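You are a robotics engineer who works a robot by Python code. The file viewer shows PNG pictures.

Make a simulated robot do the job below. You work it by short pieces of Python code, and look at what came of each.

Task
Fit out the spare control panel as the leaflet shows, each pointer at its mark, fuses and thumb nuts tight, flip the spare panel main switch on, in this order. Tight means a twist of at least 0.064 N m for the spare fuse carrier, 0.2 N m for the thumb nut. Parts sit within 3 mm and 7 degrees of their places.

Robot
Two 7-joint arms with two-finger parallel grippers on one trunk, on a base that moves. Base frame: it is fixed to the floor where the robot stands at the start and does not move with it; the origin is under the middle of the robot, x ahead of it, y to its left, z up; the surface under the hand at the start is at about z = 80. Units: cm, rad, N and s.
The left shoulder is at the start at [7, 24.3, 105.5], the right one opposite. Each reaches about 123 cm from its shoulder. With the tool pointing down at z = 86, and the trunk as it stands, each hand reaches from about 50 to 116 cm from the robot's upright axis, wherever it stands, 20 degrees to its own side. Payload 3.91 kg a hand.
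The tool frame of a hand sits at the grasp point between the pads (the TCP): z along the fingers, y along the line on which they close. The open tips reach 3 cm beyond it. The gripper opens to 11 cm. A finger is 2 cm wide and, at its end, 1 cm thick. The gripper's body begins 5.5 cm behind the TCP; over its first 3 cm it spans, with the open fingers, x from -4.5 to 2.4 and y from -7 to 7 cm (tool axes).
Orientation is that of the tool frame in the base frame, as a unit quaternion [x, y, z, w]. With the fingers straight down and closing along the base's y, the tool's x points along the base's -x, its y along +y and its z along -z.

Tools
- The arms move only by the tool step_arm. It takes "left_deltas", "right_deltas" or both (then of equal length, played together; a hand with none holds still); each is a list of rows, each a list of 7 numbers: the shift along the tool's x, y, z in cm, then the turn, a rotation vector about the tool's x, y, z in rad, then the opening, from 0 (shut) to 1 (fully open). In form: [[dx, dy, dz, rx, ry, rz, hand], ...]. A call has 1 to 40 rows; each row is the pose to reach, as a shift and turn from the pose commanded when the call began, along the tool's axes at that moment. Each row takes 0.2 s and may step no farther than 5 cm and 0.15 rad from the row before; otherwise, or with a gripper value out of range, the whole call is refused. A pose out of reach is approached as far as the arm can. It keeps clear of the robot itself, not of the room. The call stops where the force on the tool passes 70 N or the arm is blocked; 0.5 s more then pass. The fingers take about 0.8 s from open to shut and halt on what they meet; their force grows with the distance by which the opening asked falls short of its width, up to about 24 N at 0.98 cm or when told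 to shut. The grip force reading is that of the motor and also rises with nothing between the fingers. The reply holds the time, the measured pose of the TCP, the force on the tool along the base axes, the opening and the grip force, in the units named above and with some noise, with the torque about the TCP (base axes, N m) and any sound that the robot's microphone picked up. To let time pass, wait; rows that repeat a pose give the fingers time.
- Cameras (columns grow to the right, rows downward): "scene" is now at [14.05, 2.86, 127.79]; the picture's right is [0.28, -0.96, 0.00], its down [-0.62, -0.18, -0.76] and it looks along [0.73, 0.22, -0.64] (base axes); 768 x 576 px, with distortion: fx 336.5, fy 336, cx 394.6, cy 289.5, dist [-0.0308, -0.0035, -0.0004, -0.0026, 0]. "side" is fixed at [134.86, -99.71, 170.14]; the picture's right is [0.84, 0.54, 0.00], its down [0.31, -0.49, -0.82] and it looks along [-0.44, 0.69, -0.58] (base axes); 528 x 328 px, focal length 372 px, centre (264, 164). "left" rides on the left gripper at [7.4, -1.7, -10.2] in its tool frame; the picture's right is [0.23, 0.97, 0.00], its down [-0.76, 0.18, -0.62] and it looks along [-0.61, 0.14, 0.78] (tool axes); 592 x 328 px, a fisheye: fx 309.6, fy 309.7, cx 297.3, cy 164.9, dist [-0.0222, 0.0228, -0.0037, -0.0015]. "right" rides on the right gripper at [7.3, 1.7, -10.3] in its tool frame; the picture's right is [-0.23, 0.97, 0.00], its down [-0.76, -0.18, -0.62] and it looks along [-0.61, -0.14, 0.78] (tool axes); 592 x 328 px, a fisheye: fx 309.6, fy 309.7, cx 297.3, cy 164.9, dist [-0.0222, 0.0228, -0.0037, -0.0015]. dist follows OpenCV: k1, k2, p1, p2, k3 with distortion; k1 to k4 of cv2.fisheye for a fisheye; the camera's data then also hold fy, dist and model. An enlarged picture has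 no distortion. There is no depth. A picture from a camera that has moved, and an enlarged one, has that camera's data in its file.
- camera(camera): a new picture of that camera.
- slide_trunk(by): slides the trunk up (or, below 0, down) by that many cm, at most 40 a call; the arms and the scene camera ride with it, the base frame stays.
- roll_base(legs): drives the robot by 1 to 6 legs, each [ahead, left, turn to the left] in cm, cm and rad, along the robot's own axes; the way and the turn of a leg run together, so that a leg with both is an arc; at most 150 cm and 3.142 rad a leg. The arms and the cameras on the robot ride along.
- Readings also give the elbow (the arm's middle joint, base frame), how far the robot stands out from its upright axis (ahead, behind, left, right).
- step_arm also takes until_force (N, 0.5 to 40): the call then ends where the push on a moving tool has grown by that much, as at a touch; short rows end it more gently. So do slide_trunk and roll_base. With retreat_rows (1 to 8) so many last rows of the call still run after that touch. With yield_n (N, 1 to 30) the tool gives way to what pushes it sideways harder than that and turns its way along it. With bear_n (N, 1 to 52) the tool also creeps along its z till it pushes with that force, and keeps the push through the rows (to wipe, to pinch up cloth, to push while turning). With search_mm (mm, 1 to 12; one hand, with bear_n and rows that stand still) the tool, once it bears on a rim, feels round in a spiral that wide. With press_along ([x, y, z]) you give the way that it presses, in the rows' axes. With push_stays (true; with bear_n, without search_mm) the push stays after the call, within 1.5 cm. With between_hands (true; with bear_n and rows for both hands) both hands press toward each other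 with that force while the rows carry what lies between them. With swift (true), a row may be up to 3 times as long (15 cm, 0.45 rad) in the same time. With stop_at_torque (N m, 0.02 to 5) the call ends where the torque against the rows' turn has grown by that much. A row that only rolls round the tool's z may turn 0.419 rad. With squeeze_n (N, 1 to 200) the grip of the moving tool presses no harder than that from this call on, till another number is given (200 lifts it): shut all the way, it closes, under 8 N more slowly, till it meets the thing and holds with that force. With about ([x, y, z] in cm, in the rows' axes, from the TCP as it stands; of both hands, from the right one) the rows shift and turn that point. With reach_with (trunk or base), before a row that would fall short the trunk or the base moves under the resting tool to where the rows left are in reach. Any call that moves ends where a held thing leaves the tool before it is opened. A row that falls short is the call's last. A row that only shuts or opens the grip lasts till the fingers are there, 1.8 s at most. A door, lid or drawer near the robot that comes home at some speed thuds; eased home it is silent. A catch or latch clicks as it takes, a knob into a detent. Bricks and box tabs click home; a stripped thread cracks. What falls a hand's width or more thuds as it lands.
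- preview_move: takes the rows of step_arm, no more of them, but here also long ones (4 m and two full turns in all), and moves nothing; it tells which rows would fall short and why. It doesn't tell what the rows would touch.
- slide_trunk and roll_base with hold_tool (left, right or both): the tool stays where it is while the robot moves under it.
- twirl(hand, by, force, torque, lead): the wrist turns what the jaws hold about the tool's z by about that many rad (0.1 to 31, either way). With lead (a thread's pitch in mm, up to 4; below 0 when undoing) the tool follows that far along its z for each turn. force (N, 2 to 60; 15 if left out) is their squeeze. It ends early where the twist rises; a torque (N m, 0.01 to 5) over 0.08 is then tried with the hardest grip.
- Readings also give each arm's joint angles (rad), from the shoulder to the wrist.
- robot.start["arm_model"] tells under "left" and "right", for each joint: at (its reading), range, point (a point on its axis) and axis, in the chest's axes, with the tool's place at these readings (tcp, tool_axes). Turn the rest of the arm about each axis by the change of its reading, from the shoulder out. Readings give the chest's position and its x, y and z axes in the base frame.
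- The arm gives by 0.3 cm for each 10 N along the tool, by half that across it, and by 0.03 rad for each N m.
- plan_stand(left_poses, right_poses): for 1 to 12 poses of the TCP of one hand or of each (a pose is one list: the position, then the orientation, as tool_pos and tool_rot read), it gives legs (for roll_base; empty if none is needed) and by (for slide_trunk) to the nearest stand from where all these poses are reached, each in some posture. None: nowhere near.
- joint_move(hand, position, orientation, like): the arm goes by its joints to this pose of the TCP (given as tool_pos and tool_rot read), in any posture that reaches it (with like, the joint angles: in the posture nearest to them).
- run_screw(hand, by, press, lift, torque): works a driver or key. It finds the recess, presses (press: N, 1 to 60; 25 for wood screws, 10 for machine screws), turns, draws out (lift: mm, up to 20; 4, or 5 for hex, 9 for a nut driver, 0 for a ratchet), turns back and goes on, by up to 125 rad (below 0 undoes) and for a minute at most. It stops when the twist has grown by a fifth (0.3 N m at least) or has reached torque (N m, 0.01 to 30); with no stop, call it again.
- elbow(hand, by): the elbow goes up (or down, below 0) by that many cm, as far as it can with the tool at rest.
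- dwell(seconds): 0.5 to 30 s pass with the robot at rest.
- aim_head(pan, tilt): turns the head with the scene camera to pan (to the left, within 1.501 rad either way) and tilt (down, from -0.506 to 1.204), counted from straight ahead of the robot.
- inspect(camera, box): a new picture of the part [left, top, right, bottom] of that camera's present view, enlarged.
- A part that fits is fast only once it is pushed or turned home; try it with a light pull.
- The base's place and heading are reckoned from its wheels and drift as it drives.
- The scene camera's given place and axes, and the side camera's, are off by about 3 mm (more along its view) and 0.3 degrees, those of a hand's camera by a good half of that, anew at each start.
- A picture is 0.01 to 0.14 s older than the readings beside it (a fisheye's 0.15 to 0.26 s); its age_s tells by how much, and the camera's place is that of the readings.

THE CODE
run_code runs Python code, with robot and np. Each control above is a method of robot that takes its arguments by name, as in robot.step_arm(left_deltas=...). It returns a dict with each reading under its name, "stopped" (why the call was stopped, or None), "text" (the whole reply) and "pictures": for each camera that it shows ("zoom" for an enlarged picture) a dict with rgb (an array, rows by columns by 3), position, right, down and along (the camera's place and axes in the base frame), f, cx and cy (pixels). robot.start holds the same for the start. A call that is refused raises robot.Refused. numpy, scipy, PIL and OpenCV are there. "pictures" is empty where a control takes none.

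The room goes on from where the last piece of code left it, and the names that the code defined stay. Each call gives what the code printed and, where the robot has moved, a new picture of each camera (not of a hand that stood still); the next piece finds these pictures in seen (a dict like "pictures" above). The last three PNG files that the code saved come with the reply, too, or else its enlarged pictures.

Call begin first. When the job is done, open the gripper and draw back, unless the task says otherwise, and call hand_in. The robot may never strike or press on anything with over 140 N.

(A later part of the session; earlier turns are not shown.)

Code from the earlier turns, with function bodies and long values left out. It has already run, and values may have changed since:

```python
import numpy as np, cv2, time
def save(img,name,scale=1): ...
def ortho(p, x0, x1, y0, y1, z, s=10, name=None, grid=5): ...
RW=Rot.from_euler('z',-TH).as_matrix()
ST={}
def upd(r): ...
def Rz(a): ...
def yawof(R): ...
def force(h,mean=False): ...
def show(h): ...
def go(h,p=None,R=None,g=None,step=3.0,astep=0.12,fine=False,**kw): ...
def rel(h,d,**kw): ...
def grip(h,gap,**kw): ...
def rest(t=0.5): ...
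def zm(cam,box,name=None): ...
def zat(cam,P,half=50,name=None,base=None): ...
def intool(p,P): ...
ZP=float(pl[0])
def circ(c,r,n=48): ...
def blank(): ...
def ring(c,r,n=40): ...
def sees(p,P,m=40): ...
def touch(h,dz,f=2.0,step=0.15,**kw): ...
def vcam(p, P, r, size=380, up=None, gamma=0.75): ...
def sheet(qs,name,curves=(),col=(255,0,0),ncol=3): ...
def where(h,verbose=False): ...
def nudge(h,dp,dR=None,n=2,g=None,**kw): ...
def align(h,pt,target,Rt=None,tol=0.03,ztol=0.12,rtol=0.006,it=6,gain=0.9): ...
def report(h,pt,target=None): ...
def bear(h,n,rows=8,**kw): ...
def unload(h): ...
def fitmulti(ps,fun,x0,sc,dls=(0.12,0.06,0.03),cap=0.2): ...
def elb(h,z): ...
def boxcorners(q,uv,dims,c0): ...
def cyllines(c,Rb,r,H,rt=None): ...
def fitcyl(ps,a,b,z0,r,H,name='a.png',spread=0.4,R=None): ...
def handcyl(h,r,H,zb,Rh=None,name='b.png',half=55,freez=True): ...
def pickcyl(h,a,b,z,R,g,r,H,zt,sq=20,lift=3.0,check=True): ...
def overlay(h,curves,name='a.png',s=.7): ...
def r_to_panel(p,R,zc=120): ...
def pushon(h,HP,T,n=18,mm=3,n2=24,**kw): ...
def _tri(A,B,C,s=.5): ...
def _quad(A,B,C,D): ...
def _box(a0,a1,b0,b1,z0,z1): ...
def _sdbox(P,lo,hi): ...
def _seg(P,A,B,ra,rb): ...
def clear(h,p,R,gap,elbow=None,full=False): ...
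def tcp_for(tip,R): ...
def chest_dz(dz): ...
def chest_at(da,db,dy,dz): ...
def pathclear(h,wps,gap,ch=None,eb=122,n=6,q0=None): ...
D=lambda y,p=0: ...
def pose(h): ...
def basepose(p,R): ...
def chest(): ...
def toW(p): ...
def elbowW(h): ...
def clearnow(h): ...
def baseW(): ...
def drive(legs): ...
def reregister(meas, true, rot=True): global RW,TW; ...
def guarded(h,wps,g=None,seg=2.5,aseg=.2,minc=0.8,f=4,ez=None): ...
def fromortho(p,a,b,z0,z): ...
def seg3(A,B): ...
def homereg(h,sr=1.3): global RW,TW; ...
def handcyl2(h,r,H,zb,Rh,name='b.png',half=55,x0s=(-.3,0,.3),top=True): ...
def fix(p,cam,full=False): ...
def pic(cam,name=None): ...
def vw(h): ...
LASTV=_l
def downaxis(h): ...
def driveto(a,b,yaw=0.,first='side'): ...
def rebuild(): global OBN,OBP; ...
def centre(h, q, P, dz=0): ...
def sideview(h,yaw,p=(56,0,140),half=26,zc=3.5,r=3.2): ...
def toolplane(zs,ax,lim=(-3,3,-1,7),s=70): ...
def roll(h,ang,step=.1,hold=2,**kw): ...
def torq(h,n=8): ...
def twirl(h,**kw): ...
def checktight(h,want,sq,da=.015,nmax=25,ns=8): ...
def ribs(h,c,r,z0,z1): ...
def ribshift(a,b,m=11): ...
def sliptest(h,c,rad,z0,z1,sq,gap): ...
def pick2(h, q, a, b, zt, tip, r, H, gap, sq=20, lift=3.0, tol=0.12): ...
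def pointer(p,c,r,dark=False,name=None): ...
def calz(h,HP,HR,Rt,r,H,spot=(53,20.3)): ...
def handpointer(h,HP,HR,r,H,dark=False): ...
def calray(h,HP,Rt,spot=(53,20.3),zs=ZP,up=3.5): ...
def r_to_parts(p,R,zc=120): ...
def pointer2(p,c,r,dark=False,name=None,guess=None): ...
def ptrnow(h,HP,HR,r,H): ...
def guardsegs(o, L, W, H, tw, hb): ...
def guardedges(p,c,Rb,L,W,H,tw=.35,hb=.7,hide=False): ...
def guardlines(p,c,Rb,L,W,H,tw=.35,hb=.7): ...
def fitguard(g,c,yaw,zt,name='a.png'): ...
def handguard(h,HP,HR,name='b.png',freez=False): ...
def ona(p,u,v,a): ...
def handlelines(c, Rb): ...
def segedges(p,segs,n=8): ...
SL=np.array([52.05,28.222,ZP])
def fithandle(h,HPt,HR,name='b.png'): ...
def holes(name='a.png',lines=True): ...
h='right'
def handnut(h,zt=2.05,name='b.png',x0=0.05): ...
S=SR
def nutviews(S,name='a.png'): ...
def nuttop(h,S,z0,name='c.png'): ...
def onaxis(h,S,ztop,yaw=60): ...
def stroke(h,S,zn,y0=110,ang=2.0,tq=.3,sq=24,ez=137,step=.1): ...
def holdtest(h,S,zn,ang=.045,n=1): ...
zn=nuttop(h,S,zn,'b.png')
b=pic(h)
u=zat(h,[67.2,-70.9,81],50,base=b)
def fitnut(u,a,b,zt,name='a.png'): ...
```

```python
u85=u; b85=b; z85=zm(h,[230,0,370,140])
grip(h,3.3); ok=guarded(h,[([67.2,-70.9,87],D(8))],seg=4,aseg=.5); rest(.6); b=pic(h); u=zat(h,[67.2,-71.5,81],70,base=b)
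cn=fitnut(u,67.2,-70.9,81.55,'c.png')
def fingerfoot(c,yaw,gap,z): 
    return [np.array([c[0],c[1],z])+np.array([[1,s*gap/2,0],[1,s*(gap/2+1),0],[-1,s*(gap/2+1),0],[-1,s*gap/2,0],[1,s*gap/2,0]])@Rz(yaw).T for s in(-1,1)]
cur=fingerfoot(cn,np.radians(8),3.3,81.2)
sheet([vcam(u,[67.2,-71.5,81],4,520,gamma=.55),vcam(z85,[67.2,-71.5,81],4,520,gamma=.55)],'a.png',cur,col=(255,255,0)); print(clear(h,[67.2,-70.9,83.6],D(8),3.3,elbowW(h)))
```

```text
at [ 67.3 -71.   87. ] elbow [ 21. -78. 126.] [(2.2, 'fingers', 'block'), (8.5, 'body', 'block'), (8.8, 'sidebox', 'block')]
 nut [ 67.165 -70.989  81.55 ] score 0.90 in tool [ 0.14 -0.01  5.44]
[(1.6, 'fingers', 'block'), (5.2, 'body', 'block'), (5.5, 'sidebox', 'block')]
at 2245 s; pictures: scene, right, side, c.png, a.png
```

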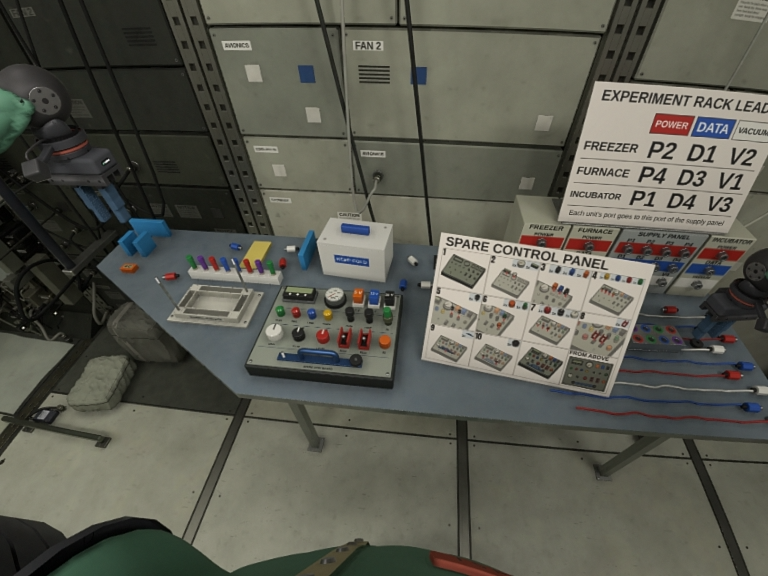

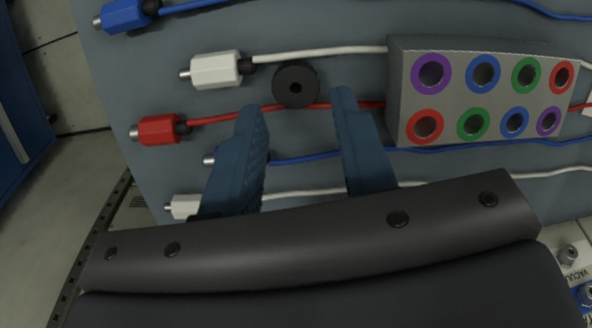

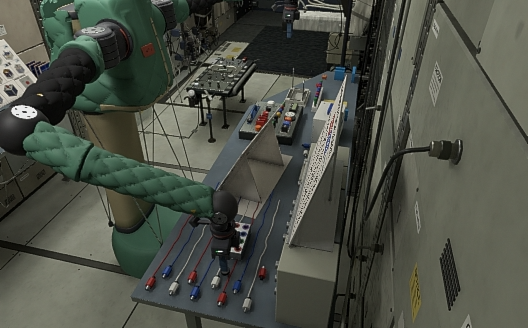

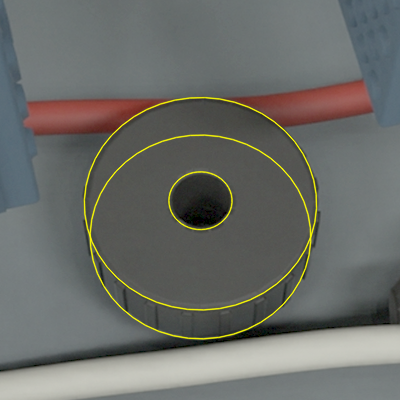

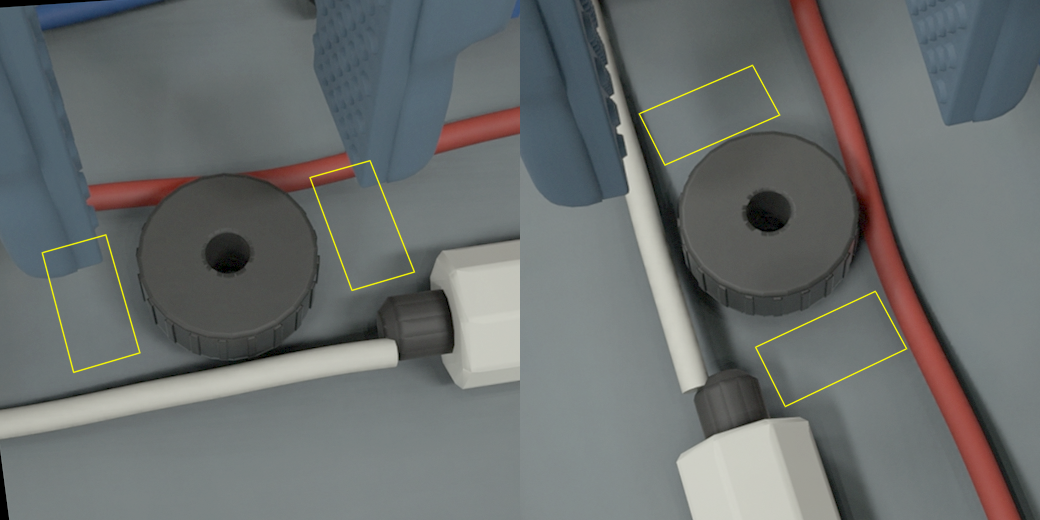

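```python
t,R=u['tool']; e=cn+[0,0,3.6]-t; nudge(h,[e[0],e[1],0]); rr=touch(h,-e[2],2.5,.25); rest(.6)
b=pic(h); u=zat(h,cn,55,base=b); cn=fitnut(u,cn[0],cn[1],81.55,'c.png'); t,R=u['tool']; e=cn+[0,0,2.05]-t
nudge(h,[e[0],e[1],0]); rr=touch(h,-e[2],2.5,.15); rest(.6); show(h)
b=pic(h); u=zat(h,cn,55,base=b); cn=fitnut(u,cn[0],cn[1],81.55,'c.png')
if not rr['stopped']:
    grip(h,0,squeeze_n=20); show(h); HR=pic(h)['tool'][1].T.copy(); touch(h,-3,3,.2); rel(h,[0,0,3],step=1); rest(.5); NT=handnut(h)
```

```text
nut [ 67.214 -71.01   81.55 ] score 0.90 in tool [-0.11 -0.04  3.64]
right p [ 67.09 -71.    83.61] yaw 8.1 zax [-0.004 -0.004 -1.   ] F [0.  1.  0.1] T [ 0.02  0.   -0.01] gap 3.3 gf 0.0 elb [ 23. -77. 125.] q [ 1.49  1.34 -1.96  1.56  1.55 -1.1   0.09] stop None
 nut [ 67.016 -71.019  81.55 ] score 0.90 in tool [ 0.12 -0.    1.98]
right p [ 67.14 -71.04  83.61] yaw 8.0 zax [-0.006  0.001 -1.   ] F [-0.4 -0.6  0.4] T [ 0.03 -0.01 -0.02] gap 2.63 gf 18.4 elb [ 23. -77. 125.] q [ 1.49  1.34 -1.96  1.56  1.55 -1.1   0.09] stop None
 nut top [0.021 0.055 0.351 1.341] score 0.97
at 2258 s; pictures: scene, right, side, c.png, b.png
```

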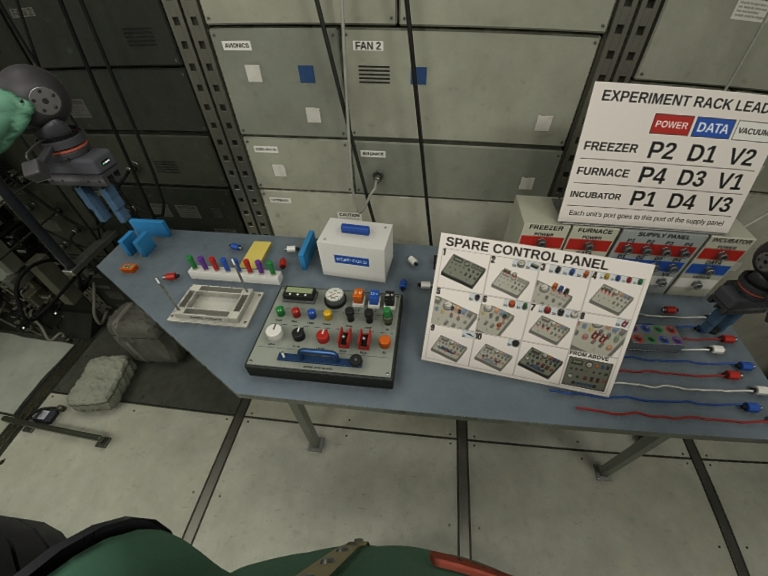

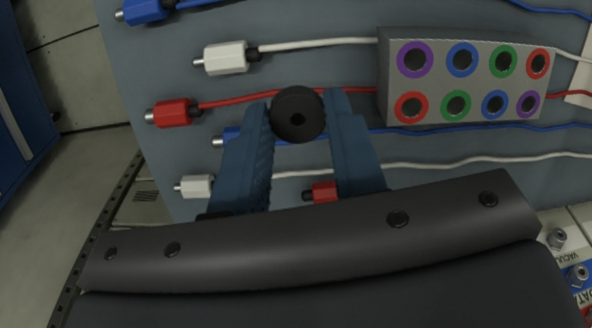

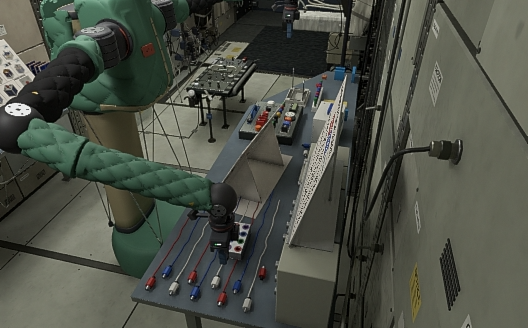

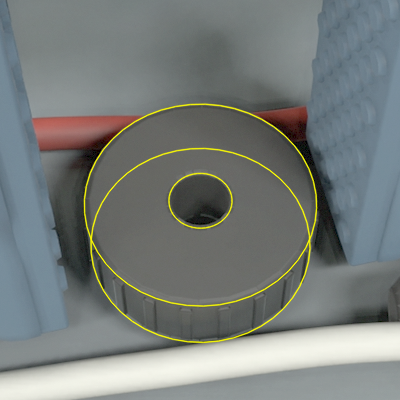

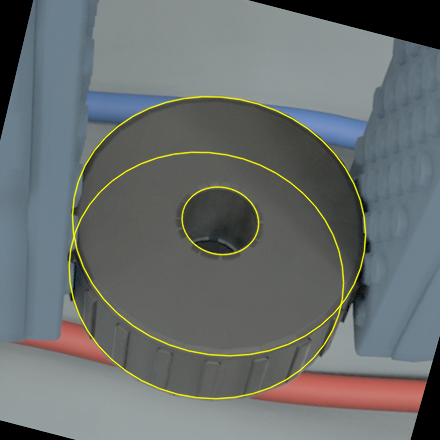

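```python
go(h,[62,-70,100]); go(h,[56,-66,122],D(0)); go(h,[56,-20,140],D(45)); upd(robot.aim_head(pan=0.2,tilt=0.25))
zA=sideview(h,90,(56,0,144),half=22,zc=3); zB=sideview(h,0,(56,0,144),half=22,zc=3)
save(np.hstack([toolplane(zA,0,(-3,3,0,5),90),toolplane(zB,1,(-3,3,0,5),90)]),'a.png')
S=SL; go(h,[55,10,125],D(45)); upd(robot.aim_head(pan=0.1,tilt=0.8)); go(h,[52,28,102],D(60)); elb(h,134); go(h,[S[0],S[1],93.5],D(60),step=1.5,until_force=4); rest(.6)
NT=handnut(h); t,R,n=where(h,True); v=LASTV[h]
sheet([vcam(v[0],S+[0,0,1.5],2.2,440,gamma=.6)],'c.png',[circ(S+[0,0,dz],.3) for dz in(.5,2.186)],col=(255,255,0))
```

```text
nut top [0.066 0.072 0.353 1.335] score 0.96
locate: n 8 rms 0.002 d [-0.081 -0.12  -0.136] [-0.05 -0.    0.03]
at 2287 s; pictures: scene, right, side, a.png, b.png, c.png
```

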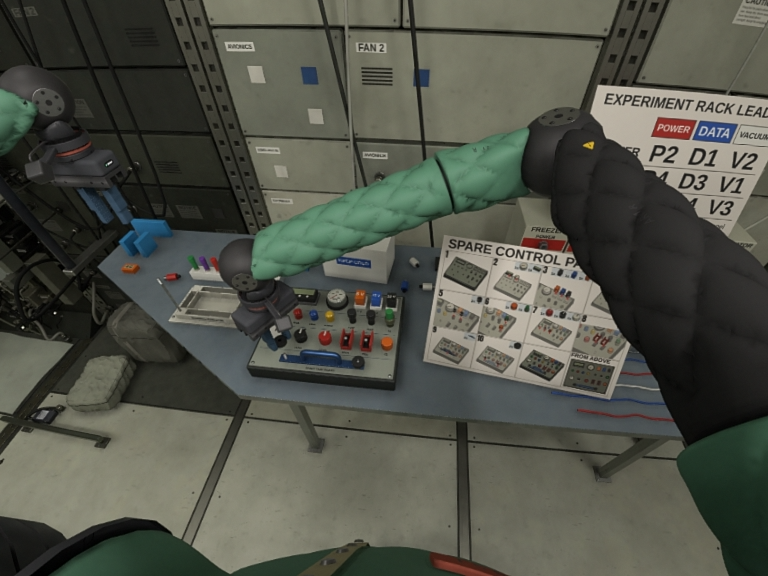

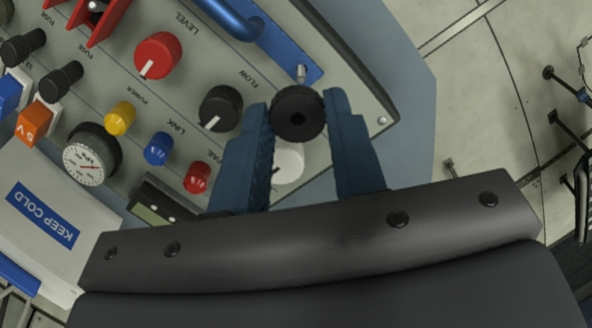

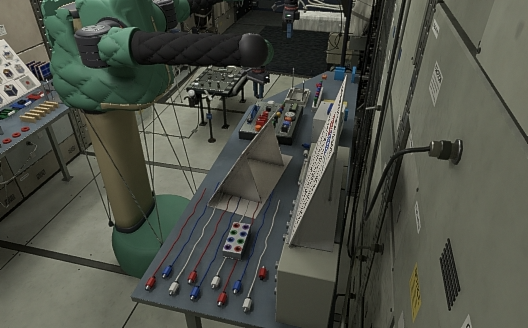

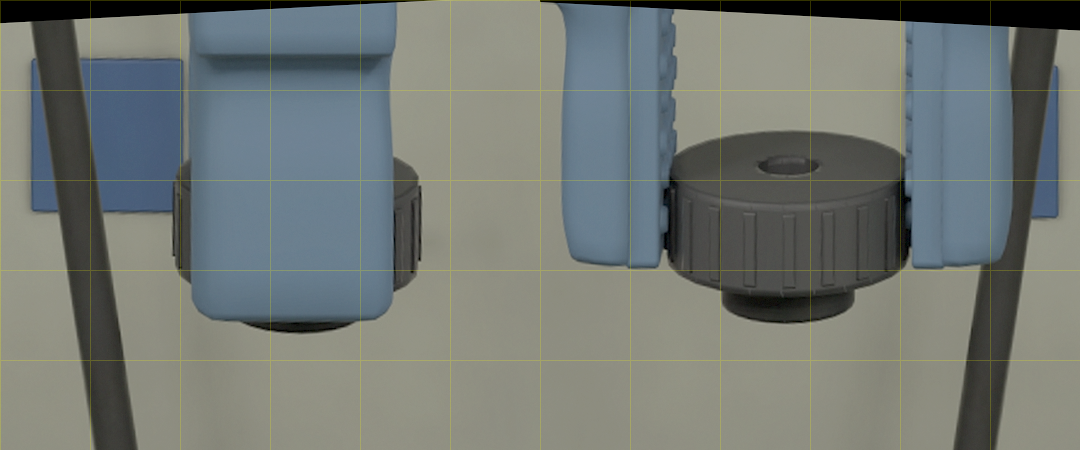

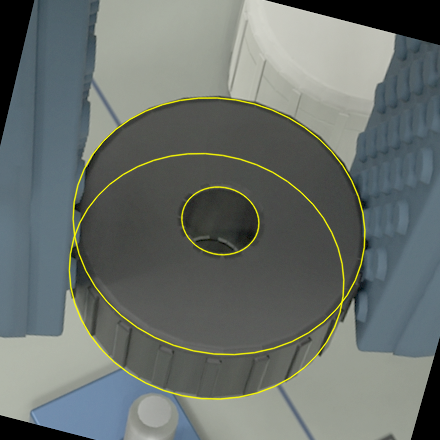

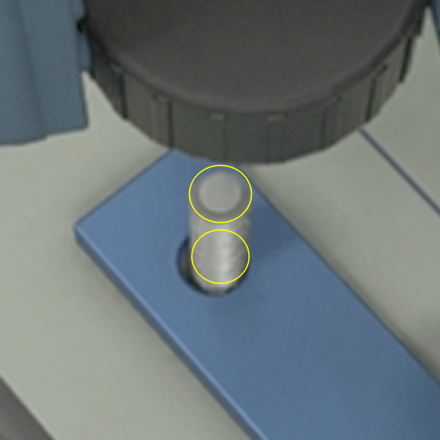

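```python
HPn=np.array([.11,.06,3.46]); Rt=D(75); TN=np.array([S[0],S[1],ZP+.5])
e=align(h,HPn,[S[0],S[1],88],Rt,tol=.1,ztol=.3,it=2); e=align(h,HPn,[S[0],S[1],86.9],Rt,tol=.035,ztol=.1,it=6)
rr=touch(h,2.0,2.0,.06); P=report(h,HPn,TN)
if P[2]<85.9:
    r=bear(h,4,rows=5); P0=report(h,HPn,TN); y0=yawof(LASTV[h][0]['tool'][1])
    r=roll(h,1.6,step=.08,hold=2,bear_n=4,about=[float(v) for v in HPn],stop_at_torque=.15); P1=report(h,HPn,TN); y1=yawof(LASTV[h][0]['tool'][1]); show(h)
    print('turn',y0-y1,'dz',P1[2]-P0[2])
nutviews(S)
```

```text
align n 8 err [-0.101  0.21  -1.964] rot [-0.06  0.05 15.06]
 align n 6 err [ 0.025 -0.046 -0.113] rot [ 0.15 -0.18  3.12]
 align n 6 err [-0.003  0.037  0.04 ] rot [-0.06 -0.02  0.53]
 align n 6 err [-0.003  0.046 -1.058] rot [-0.05 -0.02  0.54]
 align n 5 err [-0.004 -0.011 -0.023] rot [-0.07  0.02  0.53]
 align n 5 err [-0.024 -0.002  0.049] rot [ 0.01 -0.09  0.04]
  note: stopped in row 14 (right hand): the force on the tool changed by as much as was asked; the commanded pose now lies on the row's line, as far along as the tool got
 part [52.035 28.242 86.234] off [-0.015  0.02   1.36 ] n 5 F [ 0.3  0.2 -0.4] T [ 0.01 -0.01 -0.04] gap 2.53
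at 2296 s; pictures: scene, right, side, a.png
```

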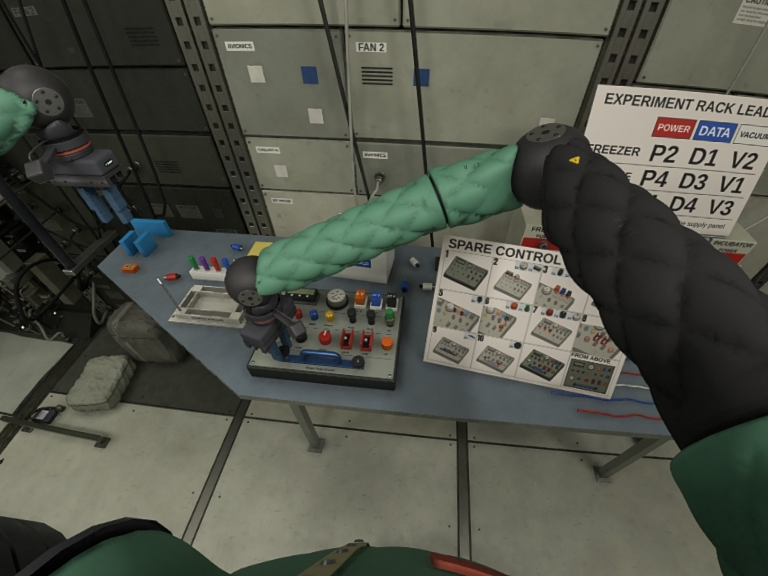

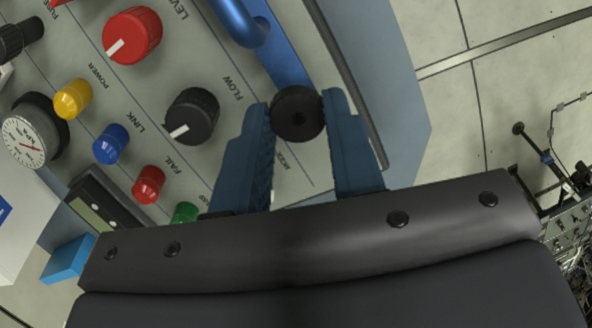

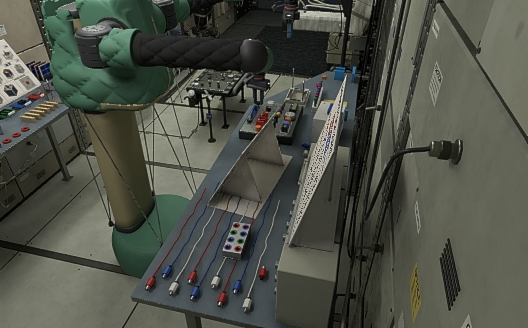

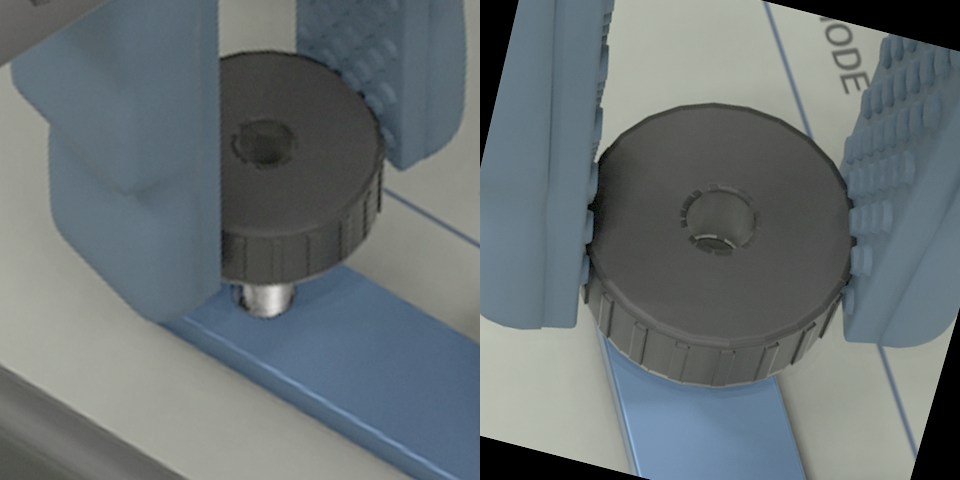

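```python
NT=handnut(h,1.95); HPn=np.array([NT[0],NT[1]-.01,3.46]); P=report(h,HPn,TN)
for i in range(3):
    e=TN-P
    if np.hypot(*e[:2])>.035: nudge(h,[e[0],e[1],0])
    rr=touch(h,P[2]-85.1,3.0,.05); P=report(h,HPn,TN)
    if P[2]<85.6: break
nutviews(S)
```

```text
nut top [0.138 0.118 0.343 1.346] score 0.88
 part [51.982 28.224 86.233] off [-0.068  0.002  1.359] n 5 F [-0.2  0.1 -0. ] T [0.02 0.02 0.01] gap 2.53
  note: stopped in row 3 (right hand): the force on the tool changed by as much as was asked; the commanded pose now lies on the row's line, as far along as the tool got
 part [51.988 28.234 86.195] off [-0.062  0.012  1.32 ] n 5 F [ 0.1 -0.2  0. ] T [-0.01 -0.01  0.  ] gap 2.53
  note: stopped in row 19 (right hand): the force on the tool changed by as much as was asked; the commanded pose now lies on the row's line, as far along as the tool got
 part [51.976 28.181 85.368] off [-0.074 -0.041  0.493] n 5 F [-2.1  0.1 -0.6] T [0.05 0.12 0.06] gap 2.53
at 2304 s; pictures: scene, right, side, b.png, a.png
```

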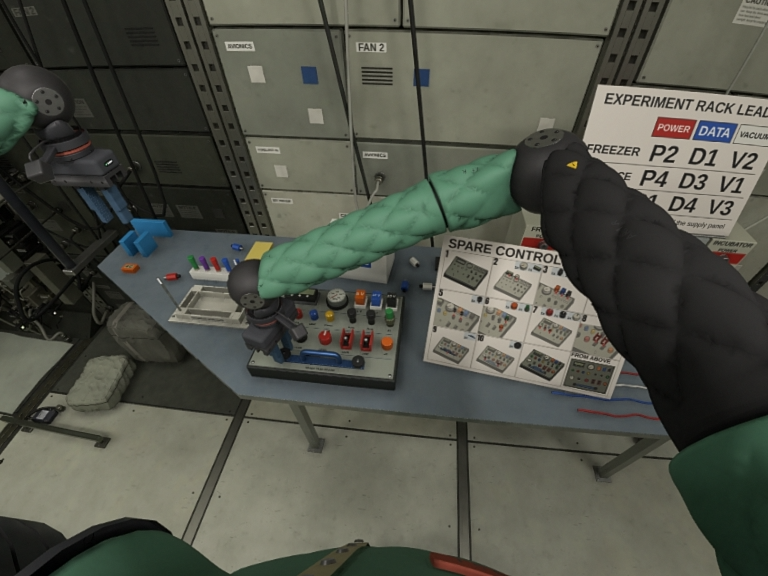

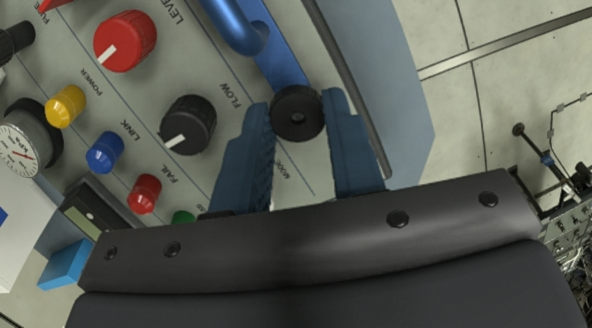

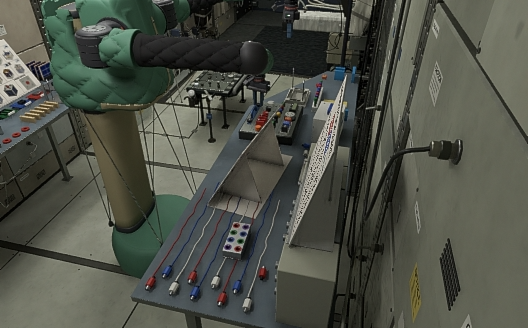

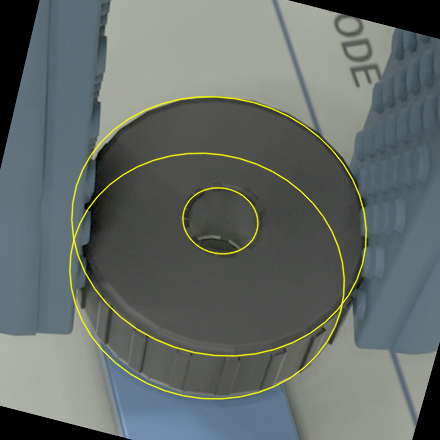

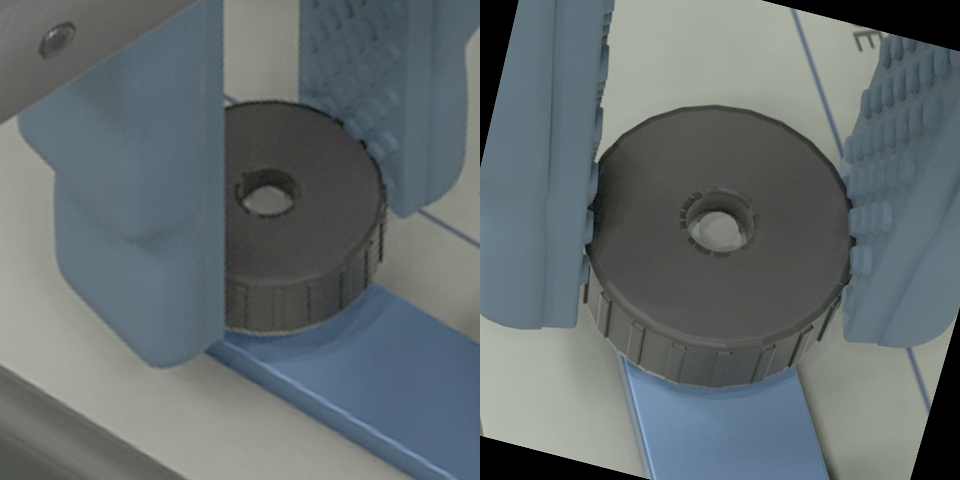

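```python
HPn=np.array([.11,.06,3.46])
r=bear(h,4,rows=5); P0=report(h,HPn,TN); y0=yawof(LASTV[h][0]['tool'][1])
r=roll(h,1.6,step=.08,hold=2,bear_n=4,about=[float(v) for v in HPn],stop_at_torque=.15); P1=report(h,HPn,TN); y1=yawof(LASTV[h][0]['tool'][1]); show(h)
print('turn',y0-y1,'dz',P1[2]-P0[2]); unload(h); grip(h,3.5)
def stroke2(h,S,zn,back=1.75,ang=3.1,tq=.22,sq=22,ez=134,step=.13):
    go(h,None,D(55),astep=.14); elb(h,ez); zn=nuttop(h,S,zn,'b.png'); align(h,[0,.04,3.0],[S[0],S[1],zn-1.05],D(55),tol=.06,ztol=.1,it=3)
    roll(h,-back,step=.25,hold=1); grip(h,0,squeeze_n=sq); ya=yawof(pose(h)[1]); T0=(RW@ST[h+'_wrist_torque']).copy()
    r=roll(h,ang,step=step,hold=0,stop_at_torque=tq); T1=RW@ST[h+'_wrist_torque']
    turned=(ya-yawof(pose(h)[1]))%(2*np.pi); print(' stroke turned %.2f'%turned,'Tz %.2f -> %.2f'%(T0[2],T1[2]),'F',force(h).round(1),'gf',ST[h+'_gripper_force'],'elbow',elbowW(h).round(0),'stopped',r['stopped']); grip(h,3.5); return r,turned,zn
zn=86.8; tot=0
for i in range(3):
    r,tn,zn=stroke2(h,S,zn); tot+=tn
    if r['stopped']: break
print(tot)
```

```text
bear: 
 part [52.038 28.199 85.361] off [-0.012 -0.023  0.487] n 5 F [-4.1 -0.6  4.4] T [-0.14  0.03 -0.03] gap 2.53
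 part [52.035 28.237 85.306] off [-0.015  0.015  0.432] n 4 F [-0.5 -0.   2.6] T [0.08 0.03 0.02] gap 2.53
right p [52.19 28.26 88.8 ] yaw -16.2 zax [ 0.001  0.002 -1.   ] F [-0.1  0.   2.5] T [0.08 0.03 0.02] gap 2.53 gf 16.0 elb [ 61. -19. 122.] q [ 1.47 -0.04 -1.86  1.76  1.4  -1.3   2.12] stop None
turn 1.5956029706813113 dz -0.05499620001937444
 nut top z 86.770 side 0.000 score 0.84 tool [52.16 28.05 88.78]
 align n 7 err [-0.048  0.122 -0.062] rot [-0.15 -0.15  0.45]
 align n 6 err [-0.084 -0.024  0.007] rot [-0.11  0.24 -0.05]
 align n 6 err [ 0.004 -0.005 -0.014] rot [-0.13  0.27 -0.06]
 stroke turned 3.10 Tz 0.00 -> 0.00 F [ 0.  -0.2  1.4] gf 24.3 elbow [ 59. -14. 134.] stopped None
locate: no labels
 nut top z 86.920 side 0.088 score 0.83 tool [52.19 28.3  88.66]
 align n 6 err [-0.032 -0.022  0.241] rot [0.17 0.09 0.37]
 align n 7 err [-0.061 -0.019 -0.054] rot [-0.27 -0.   -0.07]
 align n 7 err [0.033 0.019 0.033] rot [-0.28 -0.04 -0.05]
 stroke turned 3.10 Tz -0.02 -> 0.02 F [ 2.7 -2.3  0.4] gf 23.9 elbow [ 60. -14. 134.] stopped None
 nut top z 86.640 side -0.010 score 0.83 tool [51.99 28.17 88.82]
 align n 6 err [ 0.077  0.09  -0.174] rot [ 0.03  0.05 -0.24]
 align n 7 err [-0.023  0.004 -0.122] rot [-0.01  0.05 -0.15]
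 align n 6 err [-0.036  0.02  -0.04 ] rot [ 0.01  0.05 -0.17]
 stroke turned 3.10 Tz 0.03 -> 0.05 F [ 0.  -2.1  0.1] gf 23.8 elbow [ 59. -14. 134.] stopped None
9.300812462850946
at 2358 s; pictures: scene, right, side, b.png
```

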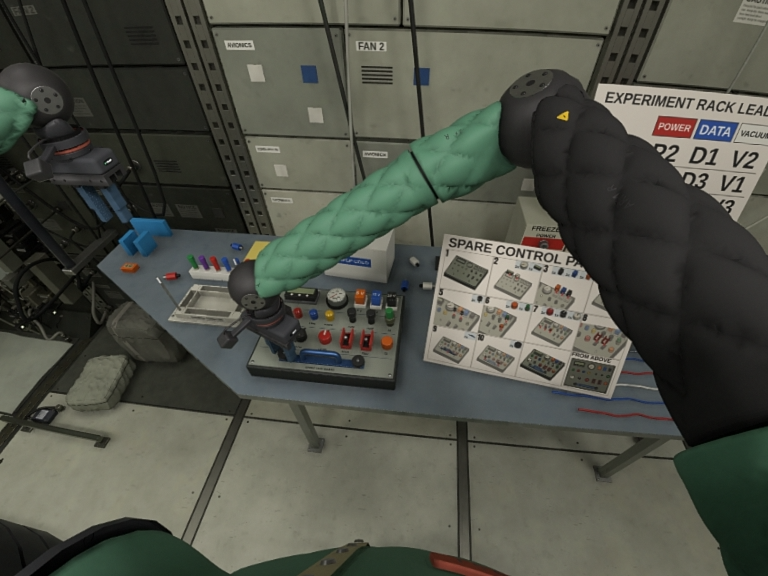

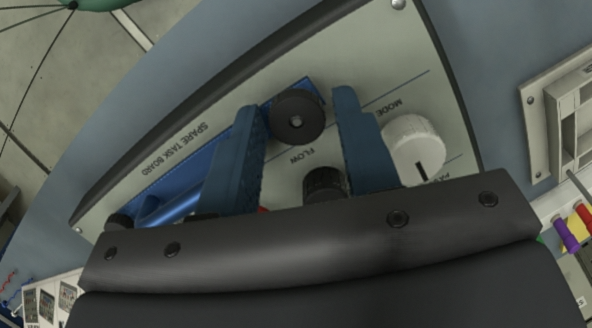

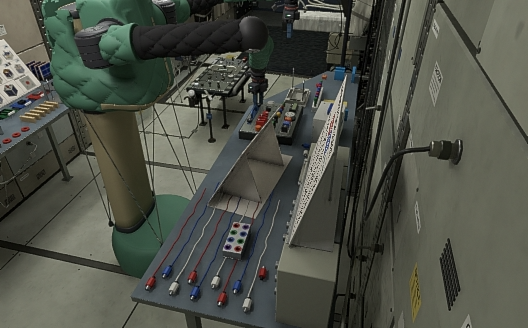

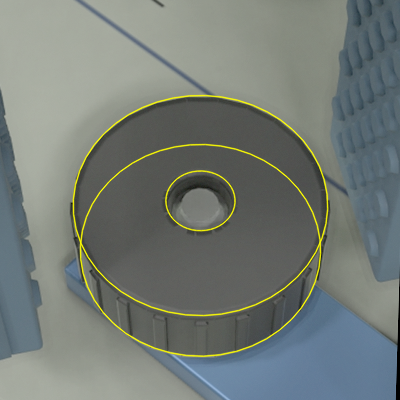

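```python
_nt=nuttop
def nuttop(h,S,z0,name='c.png'):
    rest(.6); return _nt(h,S,z0,name)
for i in range(7):
    r,tn,zn=stroke2(h,S,zn); tot+=tn
    if r['stopped']: break
print(tot)
```

```text
nut top z 86.581 side -0.016 score 0.85 tool [52.09 28.22 88.63]
 align n 6 err [-0.012  0.012 -0.096] rot [ 0.24 -0.18  0.26]
 stroke turned 3.11 Tz 0.00 -> 0.03 F [ 2.1 -1.6  1.4] gf 24.3 elbow [ 59. -13. 136.] stopped None
 nut top z 86.518 side -0.011 score 0.86 tool [52.03 28.24 88.6 ]
 align n 6 err [ 0.056 -0.005 -0.135] rot [ 0.56 -0.1  -0.06]
 align n 6 err [-0.07  -0.007 -0.011] rot [-0.12  0.   -0.09]
 align n 6 err [ 0.024  0.02  -0.037] rot [-0.13  0.   -0.1 ]
 stroke turned 3.10 Tz 0.03 -> 0.03 F [-0.6 -3.1  0.2] gf 24.0 elbow [ 59. -13. 135.] stopped None
 nut top z 86.465 side -0.012 score 0.86 tool [52.02 28.19 88.5 ]
 align n 6 err [ 0.058  0.013 -0.084] rot [ 0.07  0.04 -0.11]
 stroke turned 3.10 Tz 0.03 -> 0.04 F [ 0.1 -5.2  4. ] gf 24.3 elbow [ 59. -13. 135.] stopped None
 nut top z 86.442 side 0.003 score 0.87 tool [51.99 28.15 88.46]
 align n 6 err [ 0.092  0.033 -0.065] rot [-0.08  0.08  0.09]
 align n 6 err [-0.006 -0.059 -0.086] rot [-0.12  0.07  0.08]
 stroke turned 3.11 Tz 0.00 -> -0.01 F [-3.2 -3.3  2.1] gf 24.5 elbow [ 59. -13. 136.] stopped None
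 nut top z 86.373 side -0.008 score 0.89 tool [52.17 28.21 88.5 ]
 align n 7 err [-0.069 -0.016 -0.183] rot [-0.08 -0.23 -0.41]
 align n 6 err [0.036 0.021 0.023] rot [-0.01  0.08  0.04]
  note: stopped in row 22 (right hand): the torque grew by the amount asked; the commanded pose is now the measured one
 stroke turned 2.68 Tz 0.03 -> -0.08 F [-0.3  0.7 -0.3] gf 24.1 elbow [ 59. -13. 135.] stopped stopped in row 22 (right hand): the torque grew by the amount asked; the commanded pose is now the measured one
24.403187788330758
at 2428 s; pictures: scene, right, side, b.png
```

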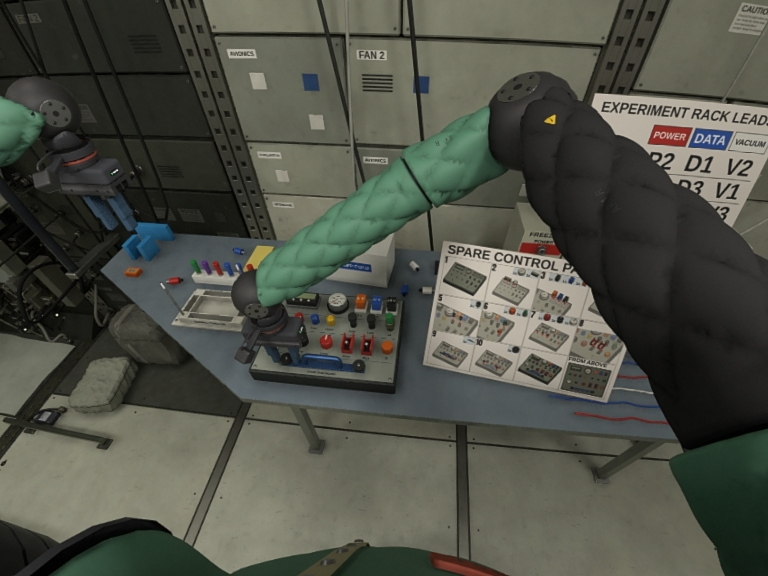

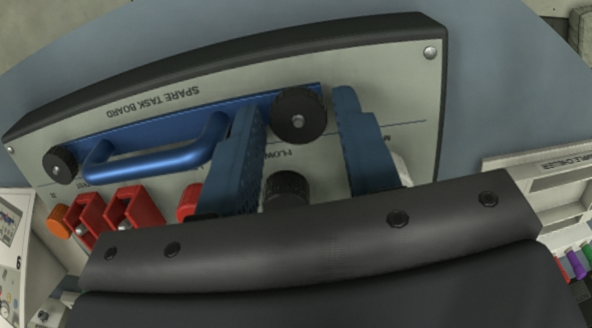

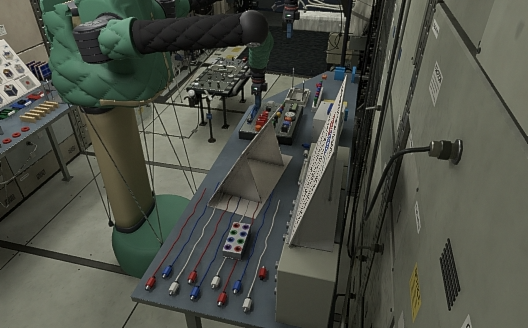

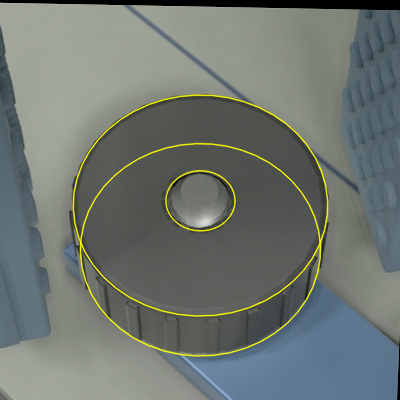

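```python
go(h,None,D(55)); elb(h,134); zn=nuttop(h,S,zn,'b.png'); onaxis(h,S,zn,55); holdtest(h,S,zn,.05,3)
```

```text
nut top z 86.364 side -0.004 score 0.86 tool [52.1  28.19 88.32]
 align n 6 err [-0.004  0.006 -0.016] rot [-0.07 -0.25  0.03]
T0 0.02 torques [0.16, 0.11, 0.07] F [-0.8 -0.2 -0.4] rolled -8.6 ribs moved (-0.2, 0.9)
at 2436 s; pictures: scene, right, side, b.png
```

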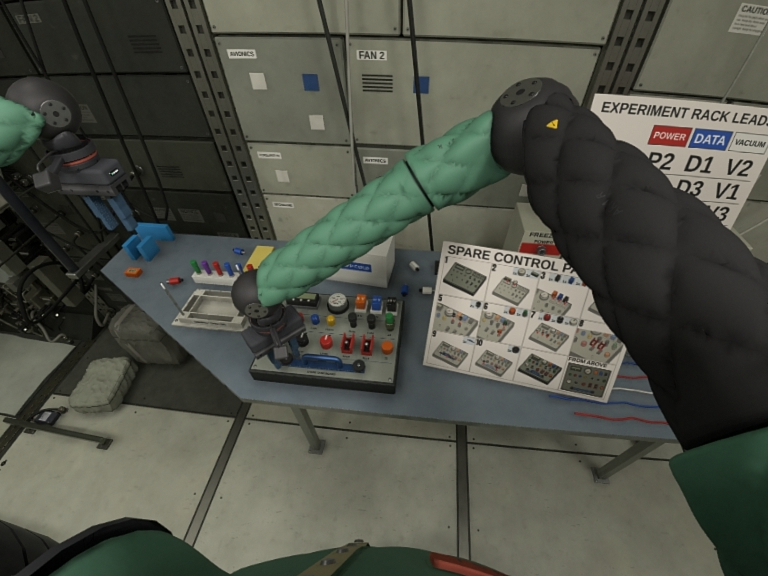

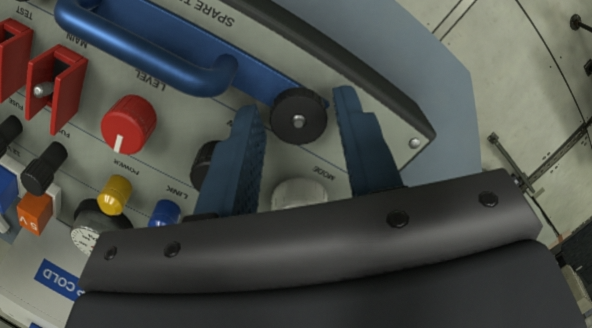

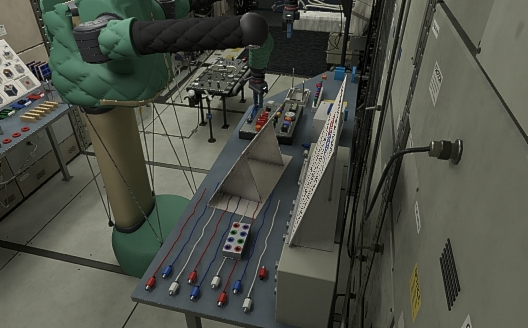

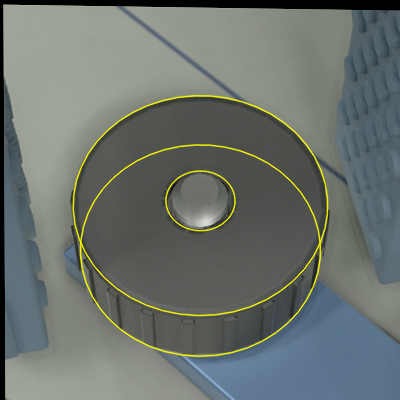

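```python
def tighten(h,S,zn,ang=.04,n=14,lim=.30):
    Ra=ribs(h,S[:2],1.34,zn-.85,zn-.2); grip(h,0,squeeze_n=200); T0=(RW@ST[h+'_wrist_torque'])[2]; out=[]
    for i in range(n):
        roll(h,ang,step=ang,hold=0); out.append((round(float((RW@ST[h+'_wrist_torque'])[2]),2),ST[h+'_finger_gap']))
        if out[-1][0]>=lim: break
    Fv=force(h); gf=ST[h+'_gripper_force']; grip(h,3.6); Rb=ribs(h,S[:2],1.34,zn-.85,zn-.2)
    print('T0 %.2f'%T0,'gf',gf,'torques',out,'F',Fv.round(1),'rolled %.1f'%np.degrees(yawof(Rb[2]['tool'][1])-yawof(Ra[2]['tool'][1])),'ribs moved',ribshift(Ra,Rb))
tighten(h,S,zn); blank()
```

```text
T0 -0.03 gf 23.8 torques [(0.02, 2.54), (-0.09, 2.52), (0.12, 2.51), (0.23, 2.5), (0.15, 2.5), (0.23, 2.5), (0.22, 2.5), (0.23, 2.5), (0.24, 2.5), (0.25, 2.5), (0.19, 2.5), (0.25, 2.5), (0.26, 2.5), (0.18, 2.5)] F [1.3 0.5 2.6] rolled -31.7 ribs moved (9.6, 0.46)
at 2446 s; pictures: scene, right, side
```

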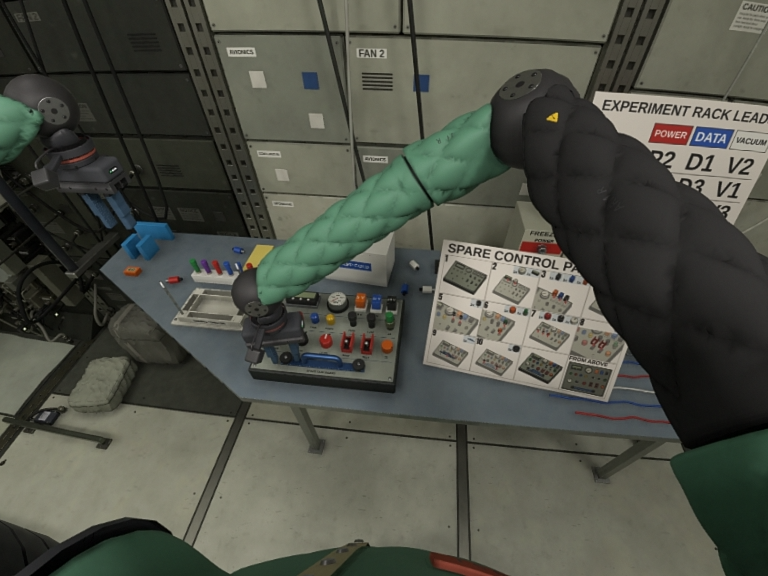

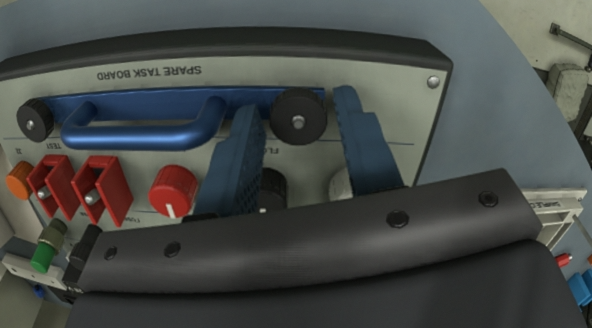

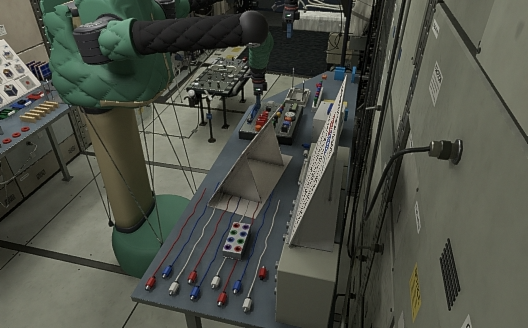

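```python
def tighten(h,S,zn,ang=.05,n=18,lim=.29):
    grip(h,0,squeeze_n=200); T0=(RW@ST[h+'_wrist_torque'])[2]; out=[]; gaps=[]
    for i in range(n):
        roll(h,ang,step=ang,hold=0); out.append(round(float((RW@ST[h+'_wrist_torque'])[2]),2)); gaps.append(ST[h+'_finger_gap'])
        if len(out)>=3 and np.mean(out[-3:])>=lim: break
    Fv=force(h); gf=ST[h+'_gripper_force']; grip(h,3.6)
    print('T0 %.2f'%T0,'gf',gf,'\ntorques',out,'\ngaps',gaps,'F',Fv.round(1))
go(h,None,D(65)); elb(h,134); zn=nuttop(h,S,zn,'b.png'); onaxis(h,S,zn,65); tighten(h,S,zn); zn=nuttop(h,S,zn,'b.png')
```

```text
nut top z 86.392 side 0.029 score 0.85 tool [52.07 28.18 88.33]
 align n 6 err [0.018 0.038 0.008] rot [ 0.23 -0.23  0.37]
 align n 6 err [-0.015  0.029  0.033] rot [ 0.22  0.23 -0.13]
T0 -0.01 gf 24.2 
torques [0.09, 0.1, 0.02, 0.12, 0.25, 0.27, 0.24, 0.27, 0.22, 0.21, 0.27, 0.33, 0.25, 0.31] 
gaps [2.57, 2.55, 2.52, 2.51, 2.5, 2.5, 2.5, 2.5, 2.5, 2.5, 2.5, 2.5, 2.53, 2.53] F [-0.3 -0.4 -0.2]
 nut top z 86.344 side 0.022 score 0.87 tool [52.09 28.16 88.34]
at 2460 s; pictures: scene, right, side, b.png
```

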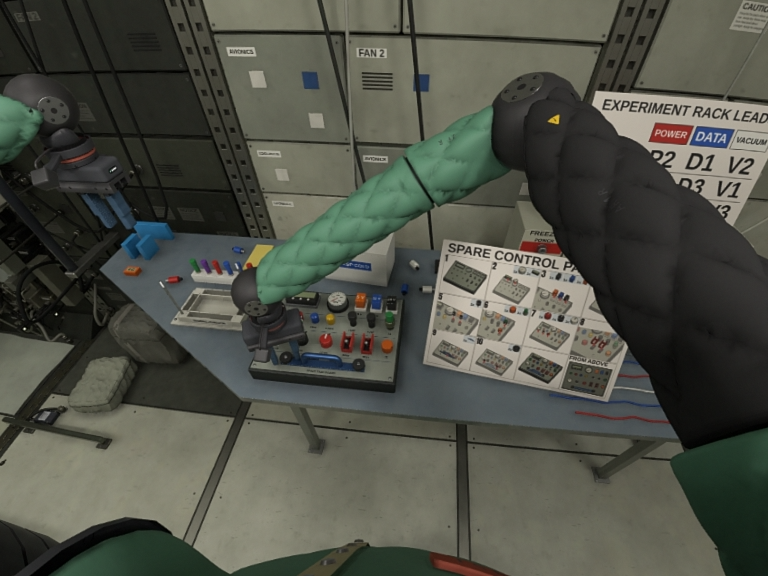

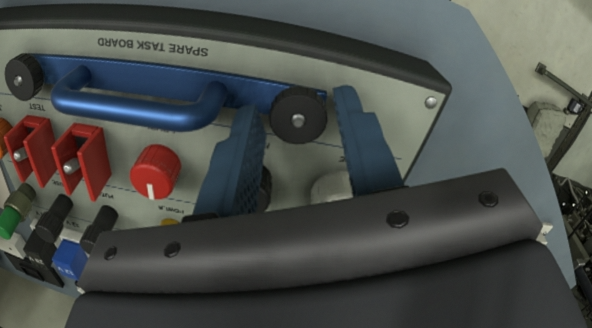

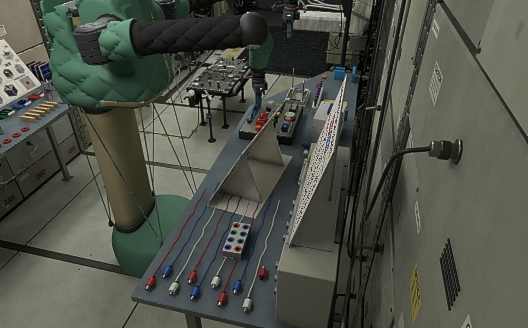

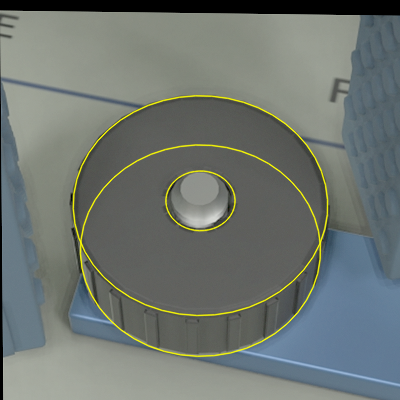

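```python
rel(h,[0,0,8],step=.8); go(h,[57.6,17,95],D(90),step=2); elb(h,136); grip(h,7.0); rest(.8); t,R,n=where(h); A1=LASTV[h]
go(h,[56,18.5,95],D(0),step=2); elb(h,136); rest(.8); t,R,n=where(h); A2=LASTV[h]
cM=[57.2,15.45,86.8]; qa=vcam(A1[0],cM,3,480,gamma=.6); qb=vcam(A2[0] if sees(A2[0],cM,60) else A2[1],cM,3,480,gamma=.6); sheet([qa,qb],'a.png')
go(h,[52,14,110],D(0)); elb(h,138); rest(.8); b=pic(h); zP=zm(h,[130,0,470,200],'b.png')
```

```text
at 2475 s; pictures: scene, right, side, a.png, b.png
```

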